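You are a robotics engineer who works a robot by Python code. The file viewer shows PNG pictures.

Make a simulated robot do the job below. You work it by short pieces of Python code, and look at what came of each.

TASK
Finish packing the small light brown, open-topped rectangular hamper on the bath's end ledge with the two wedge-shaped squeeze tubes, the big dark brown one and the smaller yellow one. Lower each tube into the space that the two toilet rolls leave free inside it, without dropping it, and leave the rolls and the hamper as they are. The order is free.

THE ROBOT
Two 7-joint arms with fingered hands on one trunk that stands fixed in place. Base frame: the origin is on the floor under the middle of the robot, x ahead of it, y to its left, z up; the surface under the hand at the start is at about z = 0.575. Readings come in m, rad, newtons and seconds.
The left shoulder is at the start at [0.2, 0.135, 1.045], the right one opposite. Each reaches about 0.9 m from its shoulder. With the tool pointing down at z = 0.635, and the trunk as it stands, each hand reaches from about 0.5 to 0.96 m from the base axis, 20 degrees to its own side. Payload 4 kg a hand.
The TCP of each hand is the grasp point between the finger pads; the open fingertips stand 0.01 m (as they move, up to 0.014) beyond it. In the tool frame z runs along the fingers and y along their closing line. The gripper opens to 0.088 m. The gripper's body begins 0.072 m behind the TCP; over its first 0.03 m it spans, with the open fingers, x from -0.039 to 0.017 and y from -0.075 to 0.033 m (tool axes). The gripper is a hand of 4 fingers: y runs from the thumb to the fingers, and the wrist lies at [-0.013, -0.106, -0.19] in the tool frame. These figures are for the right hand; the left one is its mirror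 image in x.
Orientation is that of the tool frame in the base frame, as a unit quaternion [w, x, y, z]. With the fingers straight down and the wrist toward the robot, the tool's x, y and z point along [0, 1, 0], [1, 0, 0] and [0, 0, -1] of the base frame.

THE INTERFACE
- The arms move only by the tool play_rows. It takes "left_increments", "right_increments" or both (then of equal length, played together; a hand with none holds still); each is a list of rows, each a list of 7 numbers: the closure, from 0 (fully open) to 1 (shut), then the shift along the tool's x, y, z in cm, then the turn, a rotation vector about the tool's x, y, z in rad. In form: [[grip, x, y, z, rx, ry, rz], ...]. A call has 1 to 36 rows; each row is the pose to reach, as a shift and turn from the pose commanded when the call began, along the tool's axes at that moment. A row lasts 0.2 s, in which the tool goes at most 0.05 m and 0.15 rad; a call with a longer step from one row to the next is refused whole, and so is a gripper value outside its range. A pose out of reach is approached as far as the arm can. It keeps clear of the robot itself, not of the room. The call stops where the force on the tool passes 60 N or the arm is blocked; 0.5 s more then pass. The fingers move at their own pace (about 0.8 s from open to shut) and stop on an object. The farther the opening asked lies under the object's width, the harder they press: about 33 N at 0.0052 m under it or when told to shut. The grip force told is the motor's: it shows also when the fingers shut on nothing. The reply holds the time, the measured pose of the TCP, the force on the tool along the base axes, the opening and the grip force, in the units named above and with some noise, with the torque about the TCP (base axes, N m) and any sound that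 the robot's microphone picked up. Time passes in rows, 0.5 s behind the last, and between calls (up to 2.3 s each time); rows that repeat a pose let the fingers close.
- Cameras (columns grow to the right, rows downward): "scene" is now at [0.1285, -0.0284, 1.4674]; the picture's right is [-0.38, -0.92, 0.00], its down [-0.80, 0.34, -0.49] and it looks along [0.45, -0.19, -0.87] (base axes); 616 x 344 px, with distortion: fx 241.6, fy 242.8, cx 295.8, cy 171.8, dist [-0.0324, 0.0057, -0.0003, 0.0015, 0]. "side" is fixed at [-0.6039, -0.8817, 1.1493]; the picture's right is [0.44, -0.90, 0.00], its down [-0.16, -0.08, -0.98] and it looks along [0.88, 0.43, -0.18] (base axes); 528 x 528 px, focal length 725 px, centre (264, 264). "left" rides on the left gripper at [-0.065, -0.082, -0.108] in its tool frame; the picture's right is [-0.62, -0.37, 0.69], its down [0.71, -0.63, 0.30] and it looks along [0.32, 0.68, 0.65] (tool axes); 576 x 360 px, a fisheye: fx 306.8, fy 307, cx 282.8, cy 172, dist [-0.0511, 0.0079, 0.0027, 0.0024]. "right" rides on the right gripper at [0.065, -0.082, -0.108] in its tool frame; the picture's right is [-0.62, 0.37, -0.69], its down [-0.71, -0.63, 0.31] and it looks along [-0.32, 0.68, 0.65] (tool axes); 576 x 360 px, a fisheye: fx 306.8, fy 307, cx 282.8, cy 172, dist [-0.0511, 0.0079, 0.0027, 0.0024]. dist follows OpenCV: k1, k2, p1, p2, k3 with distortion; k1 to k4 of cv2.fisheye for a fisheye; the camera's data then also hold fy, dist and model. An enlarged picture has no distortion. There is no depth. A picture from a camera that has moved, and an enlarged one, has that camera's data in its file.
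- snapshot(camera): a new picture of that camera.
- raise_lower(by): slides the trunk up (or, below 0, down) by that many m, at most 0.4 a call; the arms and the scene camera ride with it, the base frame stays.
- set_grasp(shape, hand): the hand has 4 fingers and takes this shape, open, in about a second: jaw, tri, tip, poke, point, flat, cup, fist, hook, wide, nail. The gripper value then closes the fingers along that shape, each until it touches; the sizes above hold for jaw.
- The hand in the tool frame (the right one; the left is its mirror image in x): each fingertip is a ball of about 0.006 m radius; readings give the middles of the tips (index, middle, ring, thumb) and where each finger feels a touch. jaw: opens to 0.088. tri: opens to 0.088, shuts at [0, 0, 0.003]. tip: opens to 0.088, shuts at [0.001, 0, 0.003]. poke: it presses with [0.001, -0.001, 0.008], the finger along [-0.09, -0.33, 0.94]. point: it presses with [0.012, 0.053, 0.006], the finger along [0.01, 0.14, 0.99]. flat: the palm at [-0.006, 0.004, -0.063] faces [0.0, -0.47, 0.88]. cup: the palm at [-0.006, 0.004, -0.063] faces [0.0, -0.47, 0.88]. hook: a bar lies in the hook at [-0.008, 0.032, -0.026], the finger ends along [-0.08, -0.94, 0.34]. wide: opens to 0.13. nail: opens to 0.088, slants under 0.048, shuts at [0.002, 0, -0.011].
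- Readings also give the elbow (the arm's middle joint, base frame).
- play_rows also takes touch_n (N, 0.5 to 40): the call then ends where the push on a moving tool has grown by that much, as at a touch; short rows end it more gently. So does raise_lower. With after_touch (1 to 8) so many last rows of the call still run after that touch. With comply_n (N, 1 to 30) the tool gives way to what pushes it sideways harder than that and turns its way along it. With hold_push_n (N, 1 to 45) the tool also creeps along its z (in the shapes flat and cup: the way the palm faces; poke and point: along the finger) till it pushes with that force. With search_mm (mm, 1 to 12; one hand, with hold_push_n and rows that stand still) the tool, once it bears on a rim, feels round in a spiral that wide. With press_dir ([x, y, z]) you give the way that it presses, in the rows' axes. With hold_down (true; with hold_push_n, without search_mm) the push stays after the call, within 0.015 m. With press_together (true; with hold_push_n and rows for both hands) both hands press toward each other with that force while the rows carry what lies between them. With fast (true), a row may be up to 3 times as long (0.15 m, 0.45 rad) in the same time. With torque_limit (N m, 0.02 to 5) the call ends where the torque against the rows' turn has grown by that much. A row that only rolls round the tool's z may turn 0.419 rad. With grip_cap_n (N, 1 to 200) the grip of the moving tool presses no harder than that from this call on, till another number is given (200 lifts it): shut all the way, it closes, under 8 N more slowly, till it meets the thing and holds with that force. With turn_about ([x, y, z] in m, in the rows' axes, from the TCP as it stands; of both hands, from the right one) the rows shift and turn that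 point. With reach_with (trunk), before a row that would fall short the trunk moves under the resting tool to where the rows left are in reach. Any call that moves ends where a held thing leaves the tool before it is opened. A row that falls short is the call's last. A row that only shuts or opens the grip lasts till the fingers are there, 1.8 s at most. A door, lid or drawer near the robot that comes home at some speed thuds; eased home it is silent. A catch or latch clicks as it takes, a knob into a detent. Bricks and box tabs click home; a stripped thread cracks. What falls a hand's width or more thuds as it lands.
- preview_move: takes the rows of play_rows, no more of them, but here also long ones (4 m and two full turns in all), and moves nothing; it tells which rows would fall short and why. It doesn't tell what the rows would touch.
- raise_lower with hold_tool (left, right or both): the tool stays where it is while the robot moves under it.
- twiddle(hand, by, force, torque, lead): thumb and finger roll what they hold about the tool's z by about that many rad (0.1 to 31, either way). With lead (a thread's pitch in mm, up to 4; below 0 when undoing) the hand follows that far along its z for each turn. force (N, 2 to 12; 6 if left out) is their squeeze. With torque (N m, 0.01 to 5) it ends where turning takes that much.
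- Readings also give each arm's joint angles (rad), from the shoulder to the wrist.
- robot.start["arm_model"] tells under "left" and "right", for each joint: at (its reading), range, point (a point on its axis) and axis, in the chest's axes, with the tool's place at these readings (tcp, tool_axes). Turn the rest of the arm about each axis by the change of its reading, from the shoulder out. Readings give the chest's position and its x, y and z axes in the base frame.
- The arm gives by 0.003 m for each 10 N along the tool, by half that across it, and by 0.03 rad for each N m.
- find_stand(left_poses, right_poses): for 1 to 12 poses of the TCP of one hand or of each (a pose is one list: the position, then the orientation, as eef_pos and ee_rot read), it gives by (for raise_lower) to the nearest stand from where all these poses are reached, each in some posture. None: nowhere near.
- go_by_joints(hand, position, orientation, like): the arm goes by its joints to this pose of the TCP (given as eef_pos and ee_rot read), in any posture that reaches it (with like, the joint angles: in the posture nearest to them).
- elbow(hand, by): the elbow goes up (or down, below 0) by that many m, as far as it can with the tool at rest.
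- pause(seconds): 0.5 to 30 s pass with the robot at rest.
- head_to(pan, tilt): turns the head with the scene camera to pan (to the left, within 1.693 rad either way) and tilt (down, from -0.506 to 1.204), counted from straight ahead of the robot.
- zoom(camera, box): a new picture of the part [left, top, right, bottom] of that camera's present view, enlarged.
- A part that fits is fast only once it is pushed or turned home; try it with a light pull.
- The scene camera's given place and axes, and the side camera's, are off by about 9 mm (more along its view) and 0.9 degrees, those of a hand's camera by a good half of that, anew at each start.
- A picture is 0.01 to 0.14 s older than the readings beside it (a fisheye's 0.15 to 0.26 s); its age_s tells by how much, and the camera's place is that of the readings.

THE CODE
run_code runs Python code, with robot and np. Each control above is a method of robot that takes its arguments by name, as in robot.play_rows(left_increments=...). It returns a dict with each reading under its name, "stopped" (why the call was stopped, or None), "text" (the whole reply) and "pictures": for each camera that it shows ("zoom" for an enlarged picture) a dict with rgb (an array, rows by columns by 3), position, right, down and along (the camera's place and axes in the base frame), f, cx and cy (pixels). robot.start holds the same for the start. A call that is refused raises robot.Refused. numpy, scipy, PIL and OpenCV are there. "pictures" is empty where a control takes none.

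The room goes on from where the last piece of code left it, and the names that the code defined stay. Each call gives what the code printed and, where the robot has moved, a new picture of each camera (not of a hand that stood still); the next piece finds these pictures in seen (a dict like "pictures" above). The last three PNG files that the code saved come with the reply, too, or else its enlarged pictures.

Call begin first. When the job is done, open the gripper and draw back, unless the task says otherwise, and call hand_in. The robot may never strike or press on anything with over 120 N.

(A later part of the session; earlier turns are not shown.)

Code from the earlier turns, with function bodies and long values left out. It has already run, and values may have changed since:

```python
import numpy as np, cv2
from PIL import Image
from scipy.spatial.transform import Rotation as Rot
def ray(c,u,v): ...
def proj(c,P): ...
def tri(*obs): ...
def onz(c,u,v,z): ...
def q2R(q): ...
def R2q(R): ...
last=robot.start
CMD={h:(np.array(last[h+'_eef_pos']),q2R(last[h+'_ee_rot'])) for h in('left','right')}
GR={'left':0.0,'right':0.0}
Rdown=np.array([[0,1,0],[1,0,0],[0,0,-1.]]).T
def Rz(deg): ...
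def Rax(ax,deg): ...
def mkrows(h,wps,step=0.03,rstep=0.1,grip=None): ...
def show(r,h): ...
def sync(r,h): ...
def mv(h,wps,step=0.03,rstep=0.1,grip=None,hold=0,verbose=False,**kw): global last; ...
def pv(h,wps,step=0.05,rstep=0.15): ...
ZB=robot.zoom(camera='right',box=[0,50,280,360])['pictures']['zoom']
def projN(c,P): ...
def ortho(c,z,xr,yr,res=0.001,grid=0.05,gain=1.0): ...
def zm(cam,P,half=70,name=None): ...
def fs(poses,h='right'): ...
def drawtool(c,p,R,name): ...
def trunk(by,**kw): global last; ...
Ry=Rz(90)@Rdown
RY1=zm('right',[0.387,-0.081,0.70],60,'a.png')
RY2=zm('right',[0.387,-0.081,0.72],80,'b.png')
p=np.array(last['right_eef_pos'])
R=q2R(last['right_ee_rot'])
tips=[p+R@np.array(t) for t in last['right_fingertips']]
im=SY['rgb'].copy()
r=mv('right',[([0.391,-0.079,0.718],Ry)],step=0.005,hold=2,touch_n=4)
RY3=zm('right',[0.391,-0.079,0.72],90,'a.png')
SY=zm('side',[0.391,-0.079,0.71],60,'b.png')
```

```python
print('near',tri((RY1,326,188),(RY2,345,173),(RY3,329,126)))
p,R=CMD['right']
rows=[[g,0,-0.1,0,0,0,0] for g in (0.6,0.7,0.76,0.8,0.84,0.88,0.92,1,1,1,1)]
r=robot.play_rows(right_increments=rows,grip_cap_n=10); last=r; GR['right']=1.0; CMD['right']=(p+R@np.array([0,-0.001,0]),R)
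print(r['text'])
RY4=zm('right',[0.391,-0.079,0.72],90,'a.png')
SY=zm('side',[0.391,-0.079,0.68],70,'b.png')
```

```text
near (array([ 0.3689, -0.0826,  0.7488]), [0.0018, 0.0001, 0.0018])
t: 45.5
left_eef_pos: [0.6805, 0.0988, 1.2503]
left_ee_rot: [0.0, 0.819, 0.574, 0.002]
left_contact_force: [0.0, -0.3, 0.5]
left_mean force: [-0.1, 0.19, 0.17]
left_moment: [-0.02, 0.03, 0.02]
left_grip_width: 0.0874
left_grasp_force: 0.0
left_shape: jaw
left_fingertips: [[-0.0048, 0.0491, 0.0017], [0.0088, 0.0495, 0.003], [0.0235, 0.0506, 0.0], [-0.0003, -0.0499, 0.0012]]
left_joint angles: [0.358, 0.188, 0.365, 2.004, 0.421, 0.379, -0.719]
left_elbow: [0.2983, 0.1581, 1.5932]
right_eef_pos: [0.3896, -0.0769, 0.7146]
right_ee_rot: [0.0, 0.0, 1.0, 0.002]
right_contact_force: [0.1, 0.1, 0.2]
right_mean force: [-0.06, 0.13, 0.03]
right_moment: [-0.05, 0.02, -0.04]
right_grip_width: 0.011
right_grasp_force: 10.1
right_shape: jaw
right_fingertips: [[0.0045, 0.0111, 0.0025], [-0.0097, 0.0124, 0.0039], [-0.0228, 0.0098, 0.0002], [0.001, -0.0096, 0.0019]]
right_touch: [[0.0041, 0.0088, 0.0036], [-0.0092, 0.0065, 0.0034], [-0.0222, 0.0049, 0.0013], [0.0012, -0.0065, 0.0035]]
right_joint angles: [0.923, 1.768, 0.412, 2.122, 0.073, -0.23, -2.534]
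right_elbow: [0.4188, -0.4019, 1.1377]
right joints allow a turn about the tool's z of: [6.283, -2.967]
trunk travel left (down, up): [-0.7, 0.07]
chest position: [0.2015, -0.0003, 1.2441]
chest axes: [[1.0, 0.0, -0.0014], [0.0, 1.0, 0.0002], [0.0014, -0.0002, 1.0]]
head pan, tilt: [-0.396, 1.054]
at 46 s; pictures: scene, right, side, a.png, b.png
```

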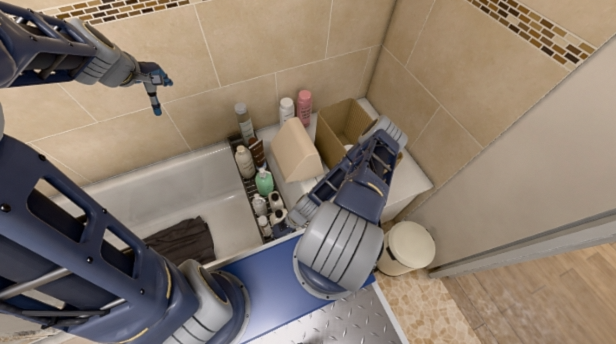

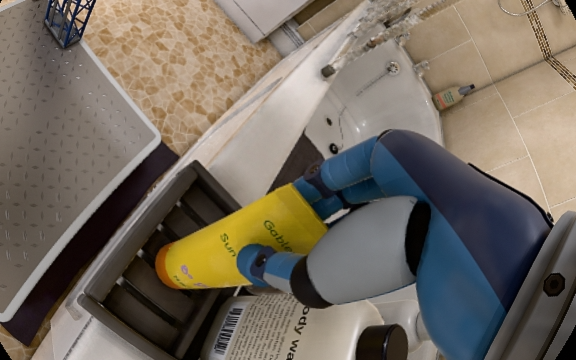

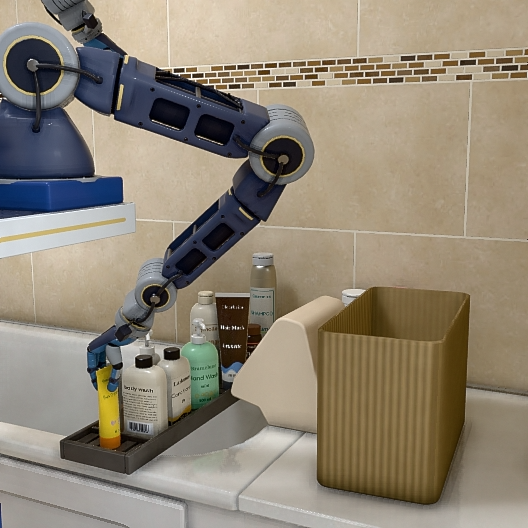

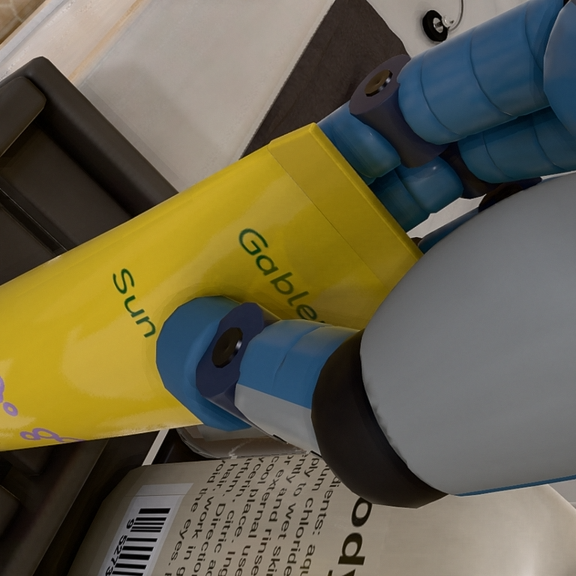

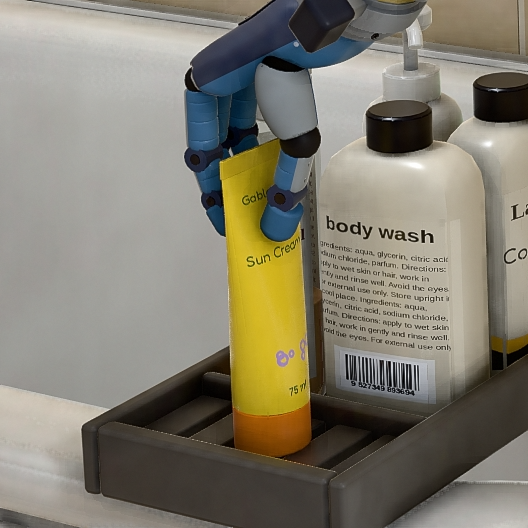

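```python
sync(last,'right'); CMD['right']=(CMD['right'][0],Ry)
r=mv('right',[([0.390,-0.077,0.735],Ry)],step=0.005,hold=2)
print(r.get('right_touch'),r.get('right_mean force'))
r=mv('right',[([0.390,-0.077,0.795],Ry)],step=0.01,hold=3)
print(r.get('right_touch'),r.get('right_mean force'))
RY5=zm('right',[0.391,-0.079,0.76],100,'a.png')
SY=zm('side',[0.391,-0.079,0.74],70,'b.png')
```

```text
t 47.0 stop None right pos [0.3918, -0.0776, 0.7345] rot [0.0, 0.0, 1.0, 0.002] F [0.8, -0.7, -0.7] M [0.0, -0.03, 0.0] w 0.0106 gf 10.4 
   q [0.92, 1.721, 0.422, 2.18, 0.08, -0.246, -2.515] elbow [0.426, -0.4051, 1.1577] chest [0.2015, -0.0003, 1.2441]
[[0.0037, 0.0084, 0.0038], [-0.0087, 0.0072, 0.0043], [-0.022, 0.0059, 0.0007], [-0.0004, -0.0062, 0.0028]] [0.14, 0.34, -0.57]
t 49.1 stop None right pos [0.3896, -0.0782, 0.798] rot [0.0, 0.0, 1.0, 0.002] F [0.2, 0.0, -0.8] M [-0.01, 0.0, -0.03] w 0.0101 gf 10.3 
   q [0.925, 1.571, 0.471, 2.358, 0.138, -0.284, -2.496] elbow [0.4306, -0.4126, 1.2126] chest [0.2015, -0.0003, 1.2437]
[[0.0036, 0.0075, 0.0043], [-0.009, 0.0069, 0.0045], [-0.022, 0.0053, 0.0006], [-0.0001, -0.0066, 0.0027]] [-0.13, -0.18, -0.73]
at 49 s; pictures: scene, right, side, a.png, b.png
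```

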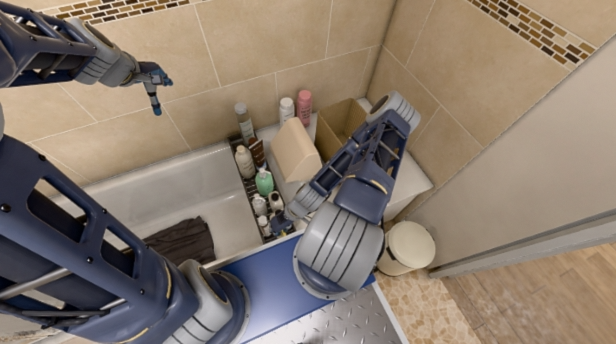

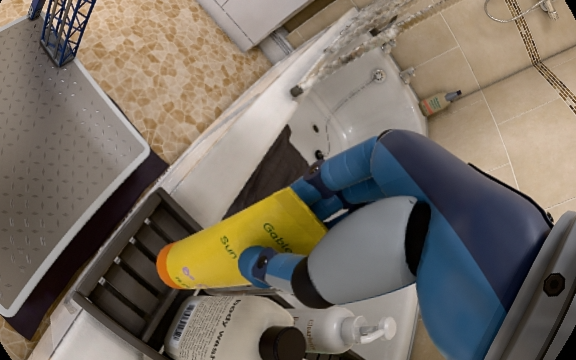

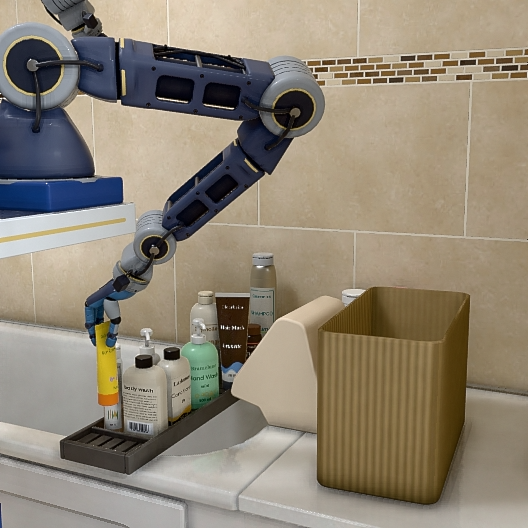

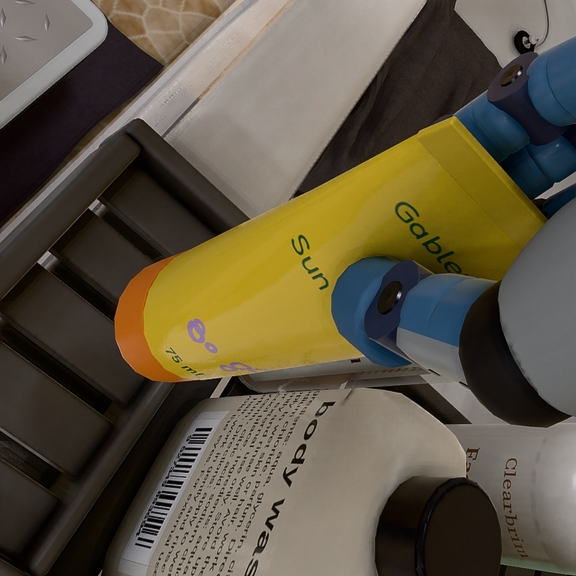

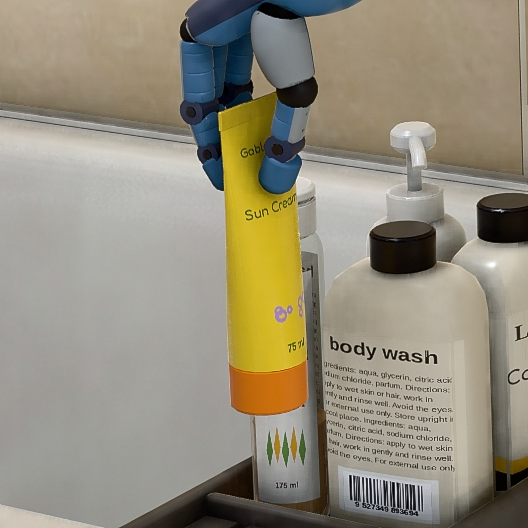

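```python
def hz(box=(200,140,360,300)):
    return robot.zoom(camera='right',box=list(box))['pictures']['zoom']
H0=hz()
r=mv('right',[([0.390,-0.20,0.81],Ry)],step=0.015,hold=2)
print(r.get('right_touch'),r.get('right_mean force'))
H1=hz()
Image.fromarray(np.hstack([H0['rgb'],H1['rgb']])).save('a.png')
Rh=Rz(4)@Rdown
pv('right',[([0.47,-0.26,0.93],Rz(70)@Rdown),([0.52,-0.30,1.02],Rz(45)@Rdown),([0.68,-0.46,1.02],Rz(10)@Rdown),([0.745,-0.56,1.02],Rh)])
```

```text
t 51.4 stop None right pos [0.3902, -0.2023, 0.8098] rot [0.0, 0.0, 1.0, 0.002] F [0.0, 0.0, -0.6] M [0.01, 0.04, -0.01] w 0.0094 gf 10.4 
   q [1.133, 1.367, 0.365, 2.246, 0.002, 0.096, -2.525] elbow [0.364, -0.4538, 1.2863] chest [0.2015, -0.0004, 1.2437]
[[0.0041, 0.0077, 0.004], [-0.0101, 0.0075, 0.0041], [-0.0219, 0.0057, 0.0004], [0.0003, -0.0058, 0.0027]] [0.32, -0.25, -0.66]
every row is in reach
right fingertips at the last pose, as now bent (base frame): [[0.756, -0.558, 1.016], [0.758, -0.572, 1.016], [0.758, -0.585, 1.018], [0.736, -0.563, 1.017]]
at 51 s; pictures: scene, right, side, a.png
```

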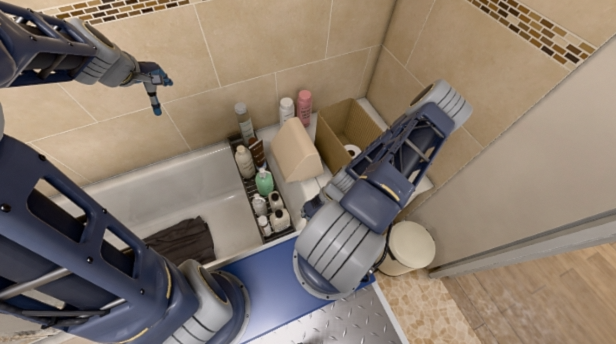

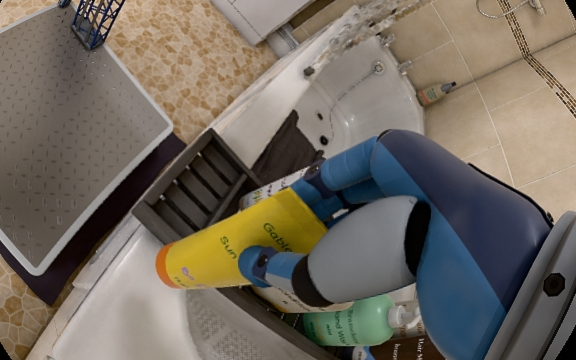

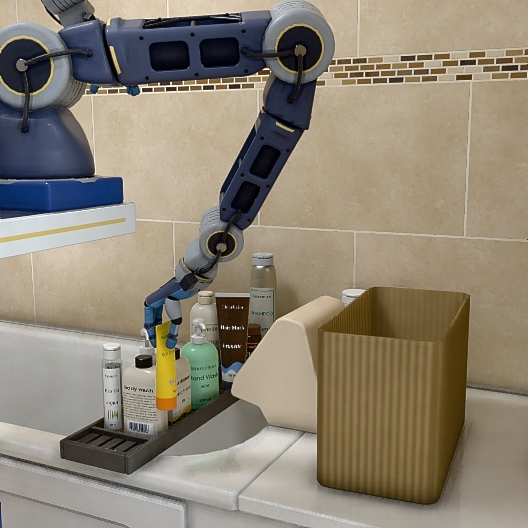

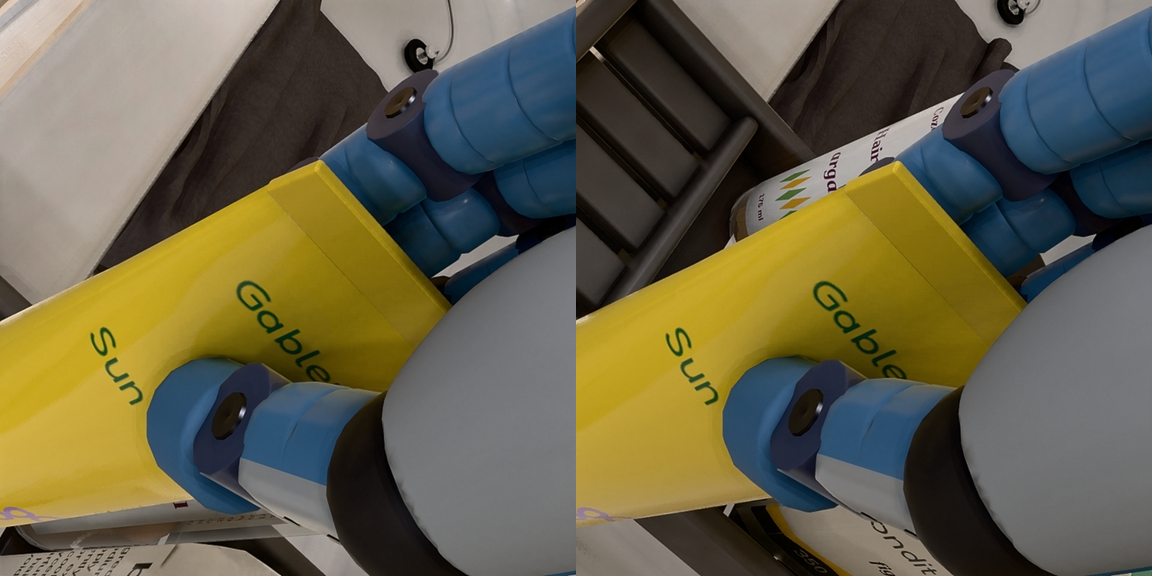

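```python
r=mv('right',[([0.46,-0.26,0.93],Rz(70)@Rdown),([0.52,-0.30,1.02],Rz(45)@Rdown)],step=0.02,rstep=0.07)
r=mv('right',[([0.66,-0.45,1.02],Rz(12)@Rdown),([0.72,-0.54,1.02],Rh)],step=0.02,rstep=0.07,hold=2)
print(r.get('right_touch'),r.get('right_mean force'))
H1=hz()
Image.fromarray(np.hstack([H0['rgb'],H1['rgb']])).save('a.png')
```

```text
t 54.8 stop None right pos [0.5204, -0.3018, 1.021] rot [-0.002, 0.382, 0.924, -0.002] F [-0.1, -0.6, -0.3] M [0.0, 0.04, -0.01] w 0.01 gf 9.7 
   q [1.374, 0.785, 0.712, 2.262, 0.567, 0.304, -2.154] elbow [0.2805, -0.3993, 1.4824] chest [0.2014, -0.0004, 1.2438]
t 58.7 stop None right pos [0.7224, -0.5406, 1.0185] rot [-0.002, 0.684, 0.73, -0.001] F [0.6, -0.3, -1.1] M [0.0, -0.02, -0.01] w 0.01 gf 9.9 
   q [0.916, 1.059, 0.223, 1.243, 0.637, 0.525, -1.415] elbow [0.4084, -0.3921, 1.3892] chest [0.2017, -0.0005, 1.2437]
[[0.0041, 0.0064, 0.0043], [-0.0091, 0.0065, 0.0042], [-0.0216, 0.0058, 0.0015], [-0.0002, -0.0055, 0.003]] [-0.21, -0.31, -0.38]
at 59 s; pictures: scene, right, side, a.png
```

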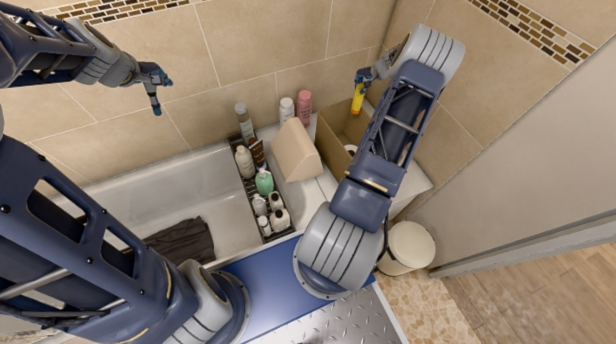

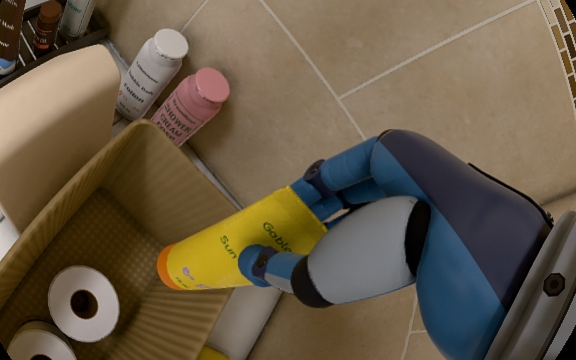

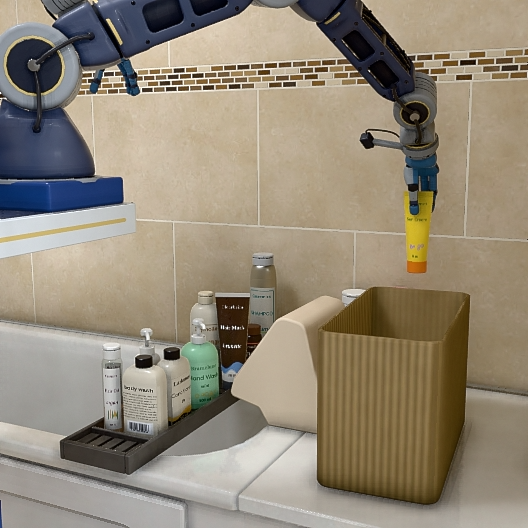

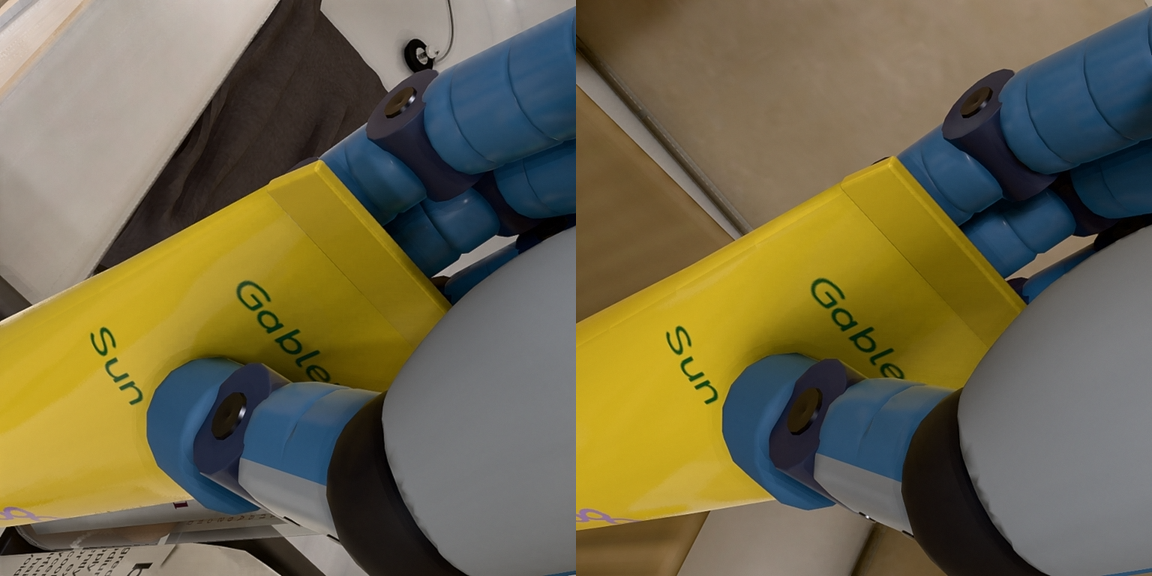

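```python
B0=seen['right']
r=trunk(-0.18,hold_tool='right')
r=robot.pause(seconds=0.5); last=r; sync(r,'right'); sync(r,'left'); show(r,'right')
B1=robot.zoom(camera='right',box=[0,80,280,360])['pictures']['zoom']
Image.fromarray(np.hstack([ortho(B1,0.83,(0.55,0.90),(-0.70,-0.38),res=0.0006,gain=1.3),ortho(ZB,0.83,(0.55,0.90),(-0.70,-0.38),res=0.0006,gain=1.3)])).save('a.png')
p,R=CMD['right']
SY=zm('side',p-[0,0,0.06],60)
im=SY['rgb'].copy()
a=proj(SY,p+[0,0,0.03]);b=proj(SY,p-[0,0,0.16]); cv2.line(im,tuple(int(x) for x in a),tuple(int(x) for x in b),(255,0,0),1)
Image.fromarray(im).save('b.png')
SC=zm('scene',p-[0,0,0.06],35)
im=SC['rgb'].copy()
a=proj(SC,p+[0,0,0.03]);b=proj(SC,p-[0,0,0.16]); cv2.line(im,tuple(int(x) for x in a),tuple(int(x) for x in b),(255,0,0),1)
Image.fromarray(im).save('c.png')
```

```text
t 62.1 stop None right pos [0.7235, -0.5402, 1.0196] rot [-0.002, 0.684, 0.73, -0.001] F [0.3, 0.8, 0.3] M [0.02, 0.04, 0.01] w 0.0116 gf 10.4 
   q [0.834, 0.799, 0.073, 1.136, 0.578, 0.846, -1.169] elbow [0.3926, -0.3432, 1.2903] chest [0.2017, -0.0001, 1.0656]
[-0.52, 0.25]
t 62.6 stop None right pos [0.7235, -0.5401, 1.0192] rot [-0.002, 0.684, 0.73, -0.001] F [0.0, 0.0, -0.2] M [-0.01, 0.0, 0.03] w 0.0115 gf 9.9 
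   q [0.834, 0.801, 0.075, 1.136, 0.578, 0.846, -1.169] elbow [0.3926, -0.3432, 1.2903] chest [0.2017, -0.0001, 1.0656]
at 63 s; pictures: scene, left, side, a.png, b.png, c.png
```

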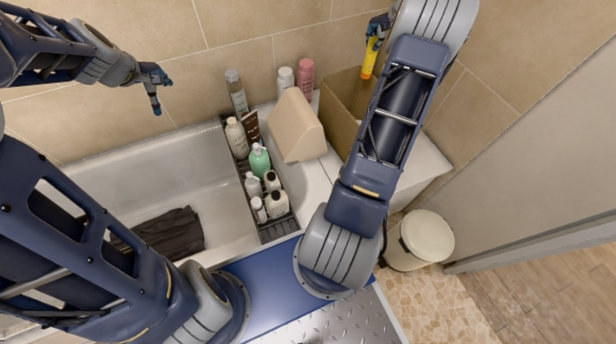

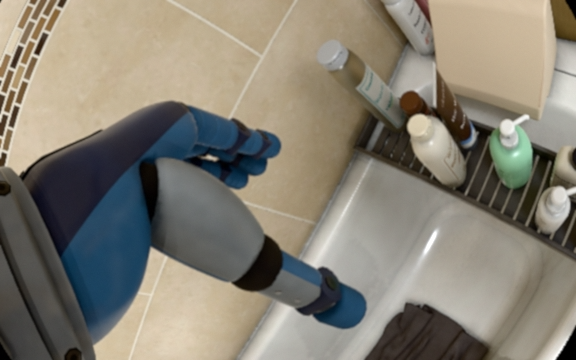

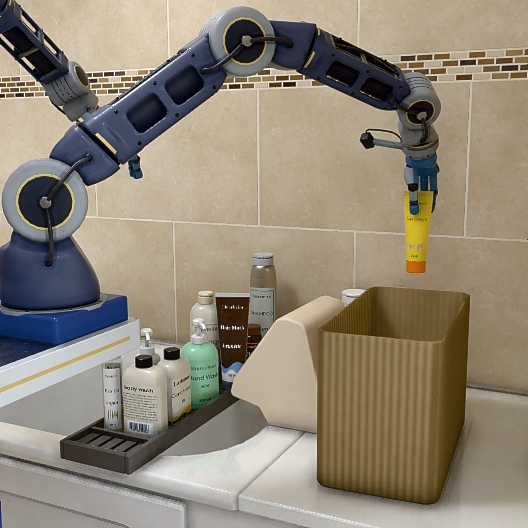

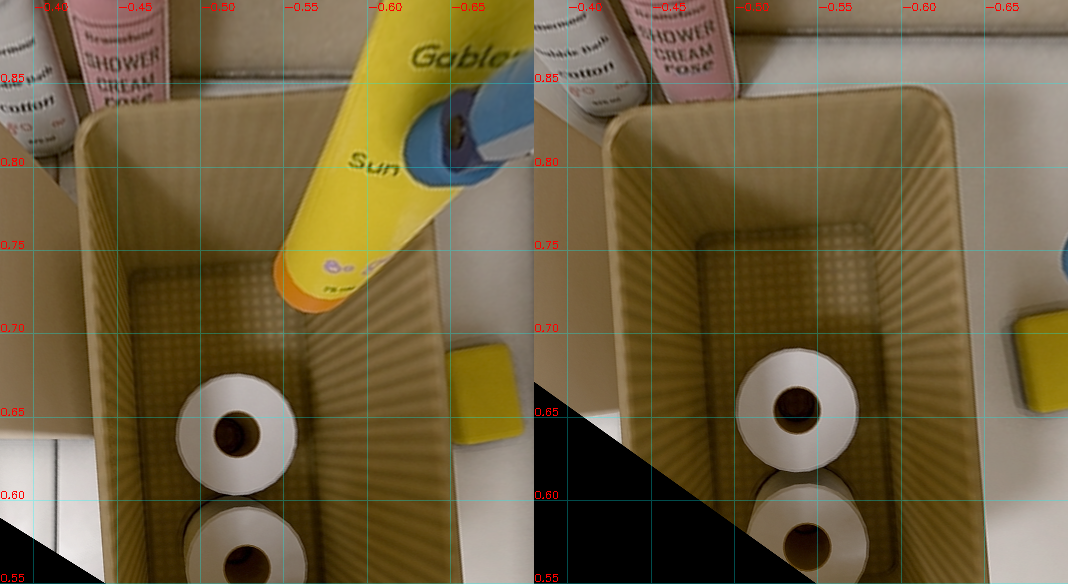

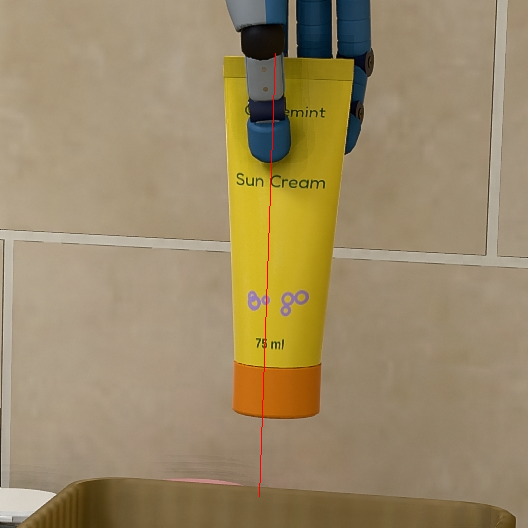

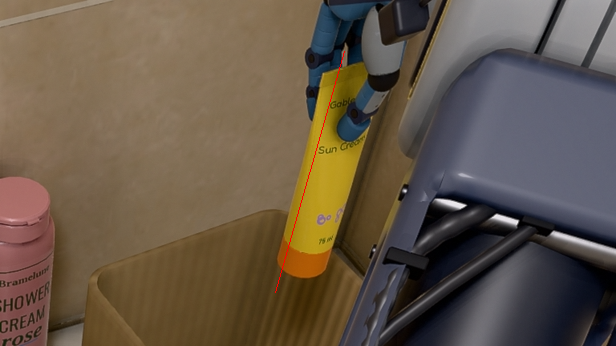

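```python
Rp=Rz(1)@Rdown
r=pv('right',[([0.748,-0.563,1.0],Rp),([0.748,-0.563,0.69],Rp)])
if r['text'].startswith('every'):
    r=mv('right',[([0.748,-0.563,1.0],Rp),([0.748,-0.563,0.86],Rp)],step=0.015,hold=2)
    print(r.get('right_touch'),r.get('right_mean force'))
    B2=robot.snapshot(camera='right')['pictures']['right']
    im=cv2.resize(B2['rgb'],None,fx=2,fy=2,interpolation=cv2.INTER_CUBIC)
    im=np.clip(255*(im/255.)**(1/1.4),0,255).astype('u1')
    for a in np.linspace(0,2*np.pi,30):
        u,v=proj(B2,[0.748-0.005+0.018*np.cos(a),-0.569-0.003+0.018*np.sin(a),0.578]); cv2.circle(im,(int(2*u),int(2*v)),1,(255,0,0),-1)
    Image.fromarray(im).save('a.png')
```

```text
every row is in reach
right fingertips at the last pose, as now bent (base frame): [[0.759, -0.558, 0.687], [0.759, -0.573, 0.687], [0.758, -0.588, 0.689], [0.738, -0.563, 0.688]]
t 66.2 stop None right pos [0.7477, -0.5638, 0.8598] rot [0.001, 0.699, 0.715, 0.003] F [0.5, -0.5, -0.9] M [0.03, 0.01, 0.0] w 0.0117 gf 10.0 
   q [0.862, 1.1, 0.15, 1.065, 0.613, 0.618, -1.288] elbow [0.4223, -0.3863, 1.1964] chest [0.2017, -0.0001, 1.0656]
[[0.004, 0.0068, 0.0047], [-0.0095, 0.0072, 0.0023], [-0.0223, 0.0059, 0.0009], [-0.0001, -0.0067, 0.0031]] [-0.06, -0.24, -0.91]
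at 66 s; pictures: scene, right, side, a.png
```

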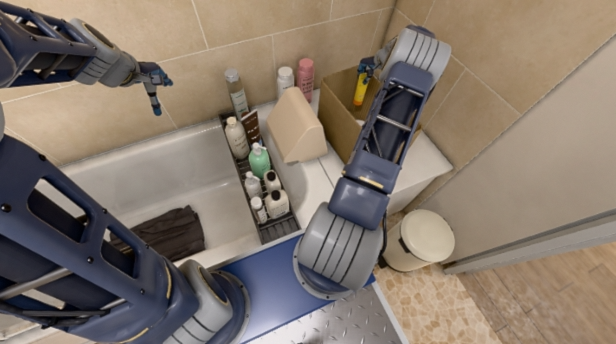

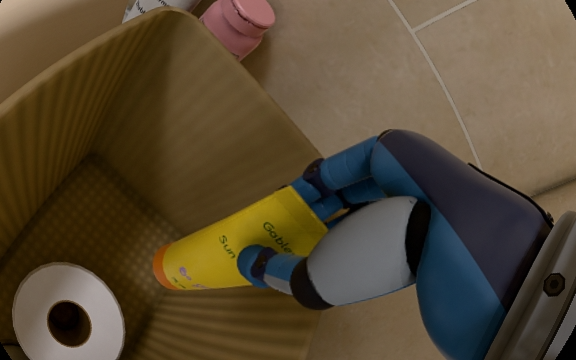

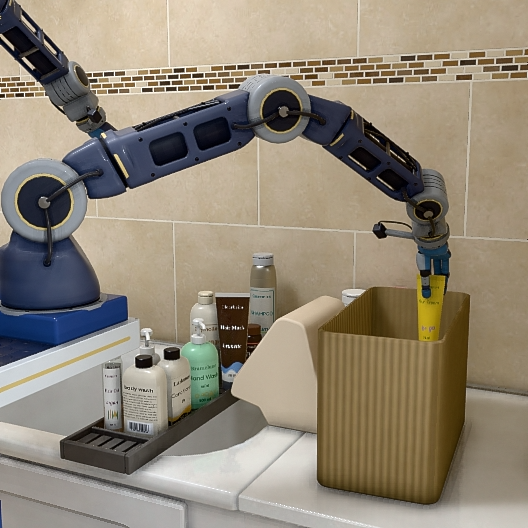

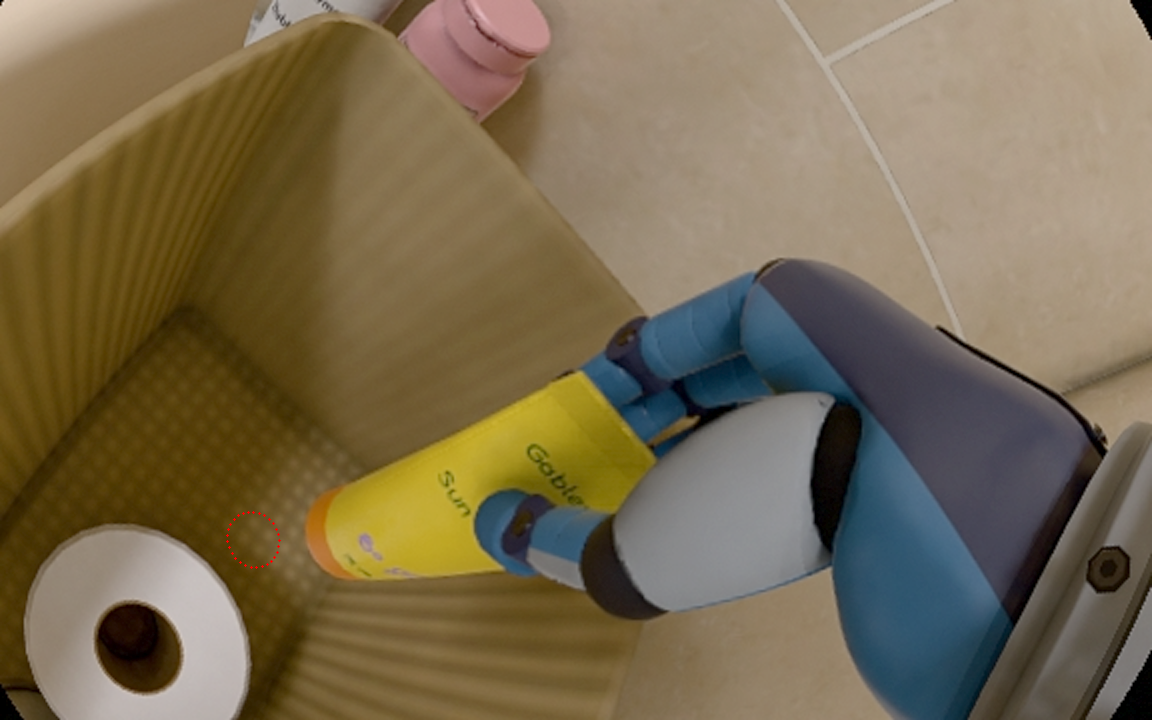

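```python
r=mv('right',[([0.748,-0.563,0.735],Rp)],step=0.006,hold=3,touch_n=2.5)
print(r.get('right_touch'),r.get('right_mean force'))
def bright(c,g=1.5,s=2):
    im=cv2.resize(c['rgb'],None,fx=s,fy=s,interpolation=cv2.INTER_CUBIC)
    return np.clip(255*(im/255.)**(1/g),0,255).astype('u1')
B3=robot.snapshot(camera='right')['pictures']['right']
Image.fromarray(bright(B3)).save('a.png')
SY=zm('side',[0.72,-0.55,0.85],80,'b.png')
```

```text
t 72.0 stop None right pos [0.7471, -0.5658, 0.7358] rot [0.001, 0.699, 0.715, 0.003] F [0.4, 0.5, -0.7] M [0.01, 0.02, -0.02] w 0.0101 gf 9.6 
   q [0.888, 1.36, 0.222, 0.939, 0.616, 0.506, -1.403] elbow [0.4323, -0.4082, 1.1065] chest [0.2017, -0.0002, 1.0656]
[[0.0036, 0.0067, 0.0037], [-0.0092, 0.0068, 0.0045], [-0.0225, 0.0046, 0.0006], [0.0005, -0.0057, 0.0025]] [-0.1, 0.06, -0.79]
at 72 s; pictures: scene, right, side, a.png, b.png
```

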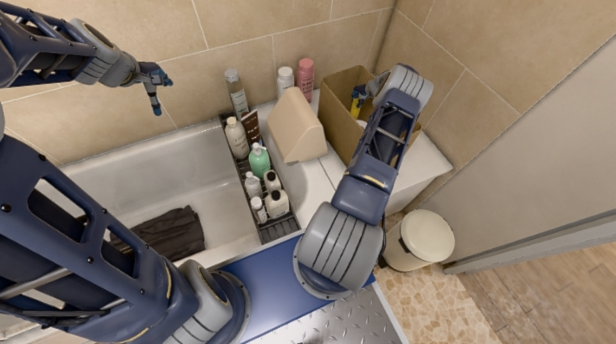

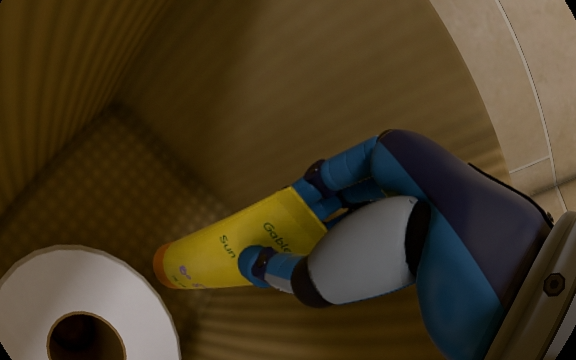

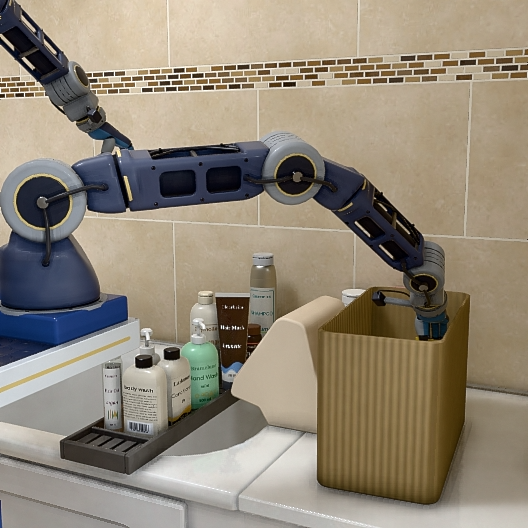

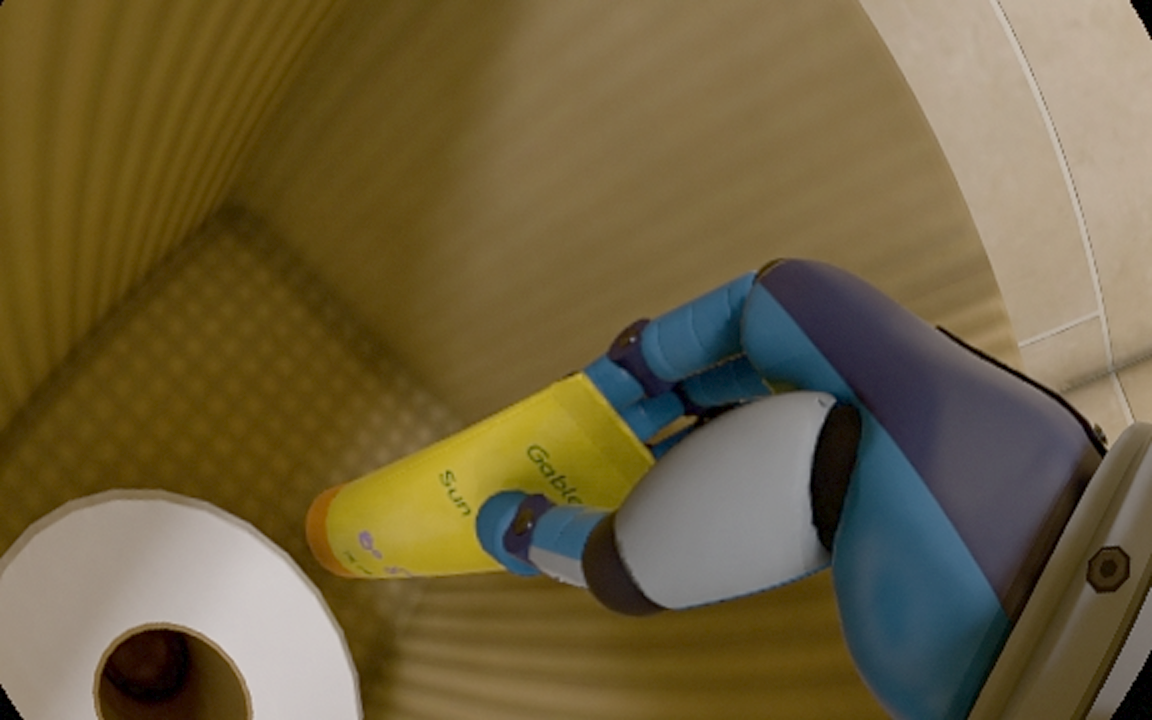

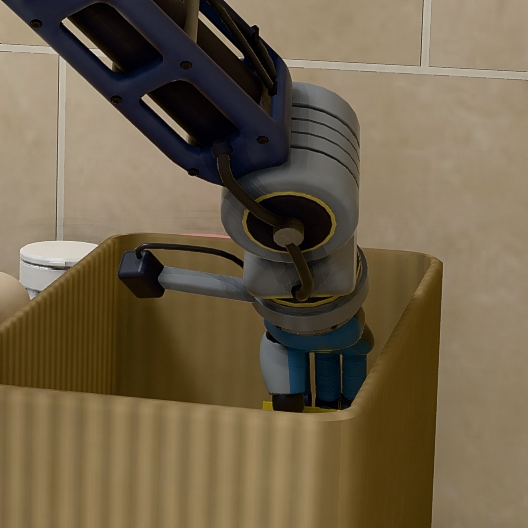

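```python
r=mv('right',[([0.748,-0.563,0.695],Rp)],step=0.0015,touch_n=1.8)
r=robot.pause(seconds=1.0); last=r; show(r,'right'); print(r.get('right_touch'),r.get('right_mean force'))
B4=robot.snapshot(camera='right')['pictures']['right']
Image.fromarray(bright(B4)).save('a.png')
SY=zm('side',[0.72,-0.55,0.85],80,'b.png')
```

```text
!! err 0.0057 0.008
t 77.7 stop stopped in row 26 (right hand): the force on the tool changed by as much as was asked; the commanded pose now lies on the row's line, as far along as the tool got right pos [0.7481, -0.564, 0.7006] rot [0.001, 0.699, 0.715, 0.003] F [-0.3, 0.8, -1.1] M [0.01, 0.01, 0.0] w 0.0117 gf 9.8 
   q [0.885, 1.445, 0.234, 0.869, 0.609, 0.496, -1.419] elbow [0.435, -0.4101, 1.0741] chest [0.2017, -0.0002, 1.0655]
t: 77.7
left_eef_pos: [0.6816, 0.0988, 1.0705]
left_ee_rot: [0.0, 0.819, 0.574, 0.002]
left_contact_force: [0.2, 0.1, 0.5]
left_moment: [-0.05, 0.01, 0.0]
left_grip_width: 0.0874
left_grasp_force: 0.1
left_shape: jaw
left_fingertips: [[-0.0048, 0.0491, 0.0017], [0.0088, 0.0495, 0.003], [0.0235, 0.0506, 0.0], [-0.0003, -0.0499, 0.0012]]
left_joint angles: [0.353, 0.187, 0.36, 2.005, 0.426, 0.379, -0.723]
left_elbow: [0.2998, 0.1578, 1.4147]
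right_eef_pos: [0.7481, -0.564, 0.7006]
right_ee_rot: [0.001, 0.699, 0.715, 0.003]
right_contact_force: [-0.3, 0.8, -1.1]
right_moment: [0.01, 0.01, 0.0]
right_grip_width: 0.0117
right_grasp_force: 9.8
right_shape: jaw
right_fingertips: [[0.0061, 0.0104, 0.0035], [-0.009, 0.0119, 0.0032], [-0.0226, 0.0103, 0.0011], [0.0016, -0.0105, 0.0019]]
right_touch: [[0.0062, 0.0064, 0.0041], [-0.0089, 0.0066, 0.0039], [-0.0227, 0.0051, 0.0007], [0.0005, -0.0067, 0.0032]]
right_joint angles: [0.885, 1.445, 0.234, 0.869, 0.609, 0.496, -1.419]
right_elbow: [0.435, -0.4101, 1.0741]
right joints allow a turn about the tool's z of: [1.047, -0.349]
trunk travel left (down, up): [-0.52, 0.25]
chest position: [0.2017, -0.0002, 1.0655]
chest axes: [[1.0, 0.0, -0.0015], [0.0, 1.0, 0.0004], [0.0015, -0.0004, 1.0]]
head pan, tilt: [-0.396, 1.054]
stopped in row 26 (right hand): the force on the tool changed by as much as was asked; the commanded pose now lies on the row's line, as far along as the tool got
t 78.7 stop None right pos [0.7482, -0.564, 0.7007] rot [0.001, 0.699, 0.715, 0.003] F [-0.2, -0.3, 0.3] M [0.03, -0.02, -0.01] w 0.0117 gf 9.5 
   q [0.885, 1.445, 0.234, 0.867, 0.609, 0.496, -1.419] elbow [0.435, -0.4101, 1.0741] chest [0.2017, -0.0002, 1.0656]
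[[0.0059, 0.0072, 0.0043], [-0.0085, 0.0065, 0.004], [-0.0216, 0.0051, 0.0015], [0.0004, -0.0059, 0.0035]] [0.04, -0.1, -0.82]
at 79 s; pictures: scene, right, side, a.png, b.png
```

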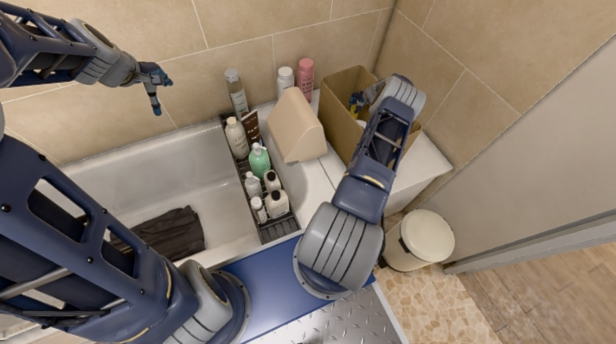

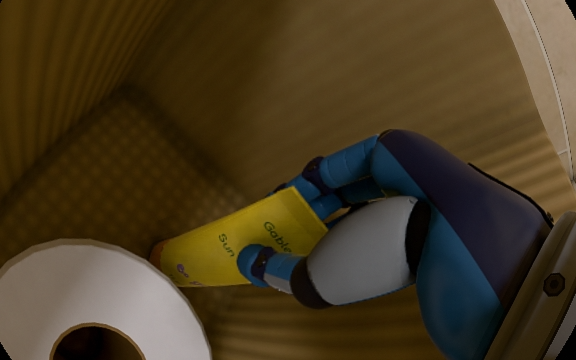

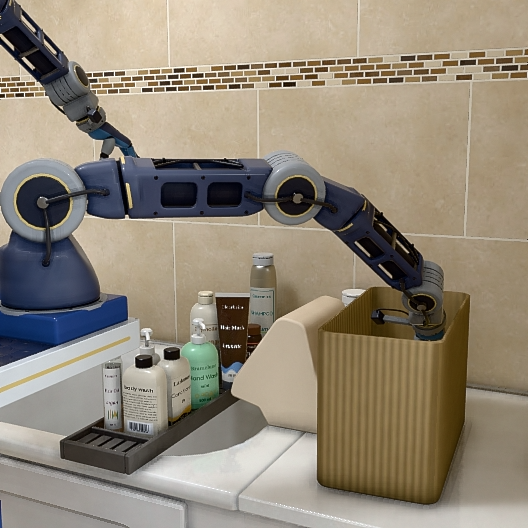

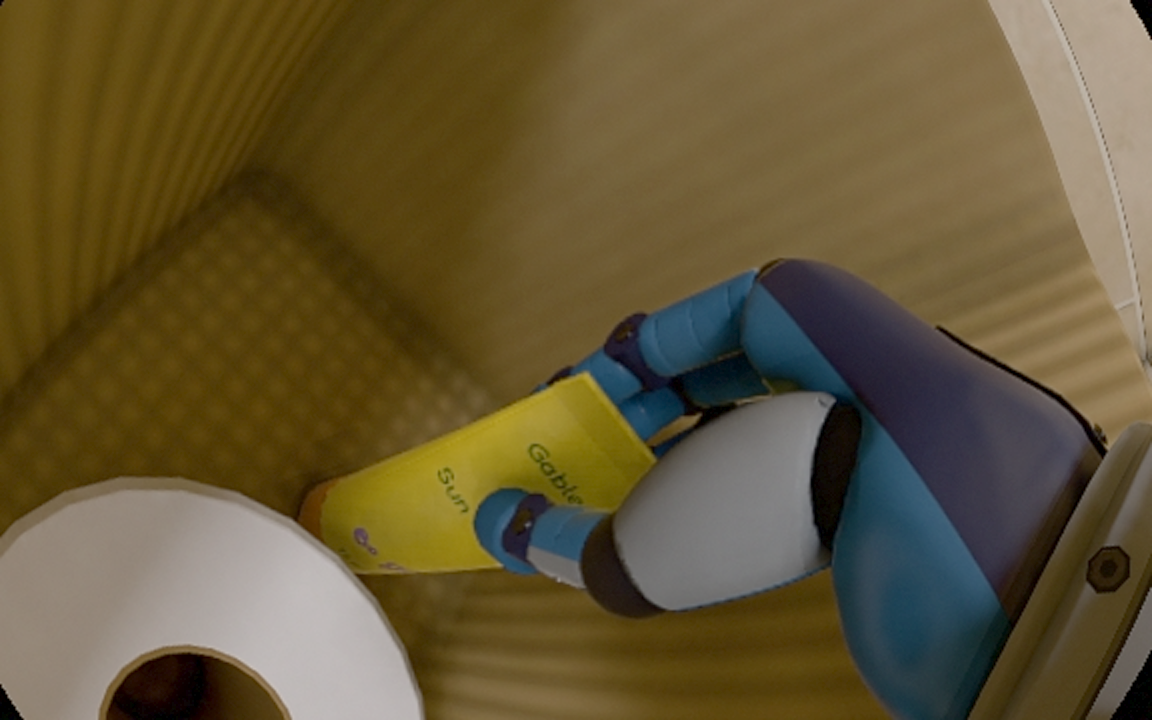

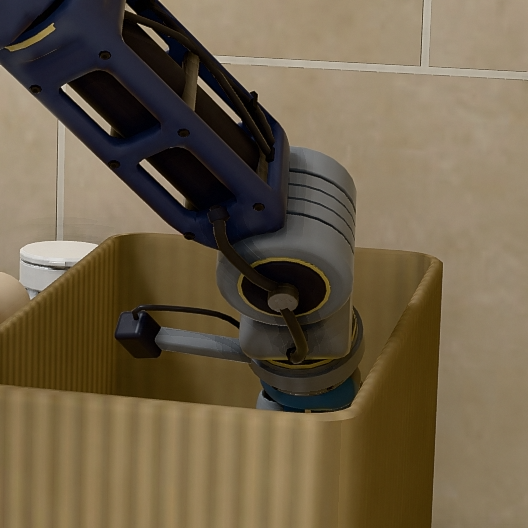

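```python
F={'corner':tri((RY1,326,188),(RY2,345,173),(RY3,329,126)),
'G':tri((RY1,336,261),(RY2,327,239),(RY3,266,239)),
'S':tri((RY1,294,296),(RY2,259,259),(RY3,137,279)),
'flower':tri((RY1,263,383),(RY2,192,330)),
'7':tri((RY1,254,408),(RY2,172,349))}
print(F)
C1=robot.zoom(camera='right',box=[135,140,335,340])['pictures']['zoom']
Image.fromarray(bright(C1,1.7,1.5)).save('a.png')
```

```text
{'corner': (array([ 0.3689, -0.0826,  0.7488]), [0.0018, 0.0001, 0.0018]), 'G': (array([ 0.3816, -0.0859,  0.7258]), [0.0014, 0.0005, 0.0017]), 'S': (array([ 0.3795, -0.0892,  0.6959]), [0.0014, 0.0003, 0.0015]), 'flower': (array([ 0.3901, -0.0988,  0.6435]), [0.0002, 0.0002]), '7': (array([ 0.3933, -0.1017,  0.6257]), [0.0, 0.0])}
at 79 s; pictures: a.png
```

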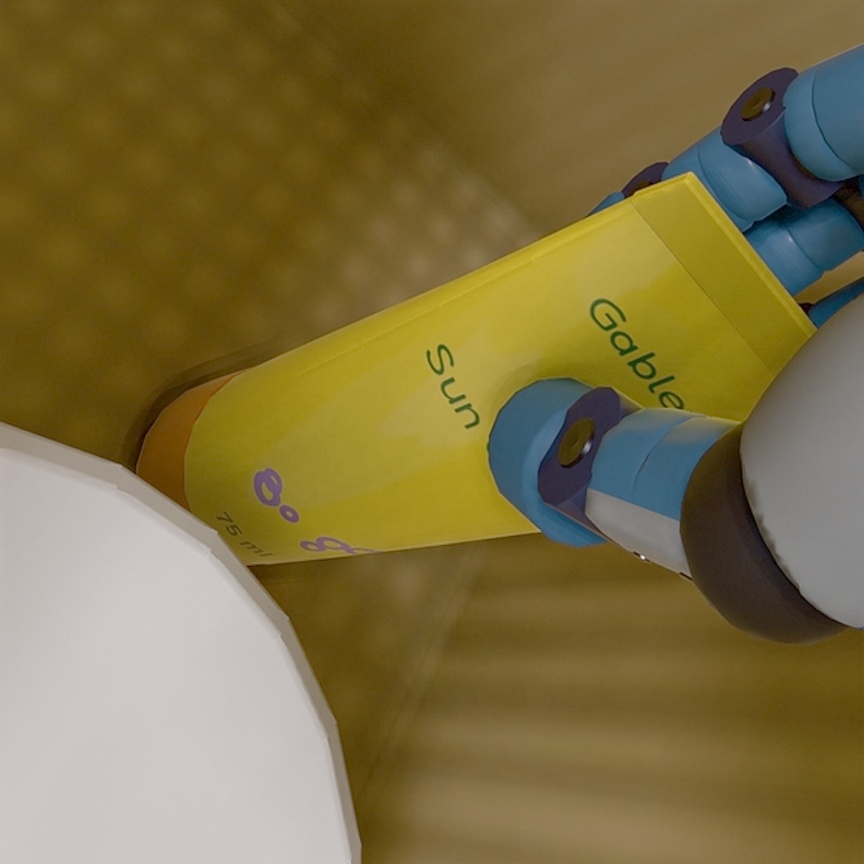

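```python
from scipy.optimize import least_squares
c0=np.array([0.3964,-0.0825,0.72])
pts=np.array([F[k][0] for k in ('corner','G','S','flower','7')]); 
obs=np.array([(692,173),(607,314),(440,359),(267,486),(224,520)])/1.5
def fit(pts,c0,obs,cam,R0,t0,prior=100):
    def res(x):
        Rm=Rot.from_rotvec(x[:3]).as_matrix()@R0
        P=(pts-c0)@Rm.T+t0+x[3:]
        return np.concatenate([np.ravel([proj(cam,q) for q in P]-obs), prior*x[3:], [10*x[2]]])
    s=least_squares(res,np.zeros(6)); return s
s=fit(pts,c0,obs,C1,Rz(-89),np.array([0.748-0.005,-0.564-0.006,0.706]))
print(np.degrees(s.x[:3]),s.x[3:],s.fun.round(1))
```

```text
[ 1.53948701 -0.4743354  -1.12381227] [-0.00189994  0.00084336 -0.00040314] [ 0.8  0.4 -0.8 -0.1 -0.8 -1.1  1.2  1.3 -0.4 -0.5 -0.2  0.1 -0.  -0.2]
at 79 s; pictures: none, as the robot has not moved
```

```python
sync(last,'right')
def step_down(dz,h='right'):
    global last
    r=robot.play_rows(**{h+'_increments':[[GR[h],0,0,dz*100,0,0,0]]*5}); last=r; sync(r,h)
    print(r[h+'_eef_pos'],r.get(h+'_mean force'),r[h+'_grip_width'],r['stopped'])
    return r
for i in range(5):
    r=step_down(0.001)
    if r['right_mean force'][2]>0.1: break
C2=robot.zoom(camera='right',box=[135,140,335,340])['pictures']['zoom']
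Image.fromarray(bright(C2,1.7,1.5)).save('a.png')
```

```text
[0.7482, -0.564, 0.7002] [0.11, 0.3, 1.76] 0.0118 None
at 80 s; pictures: scene, side, a.png
```

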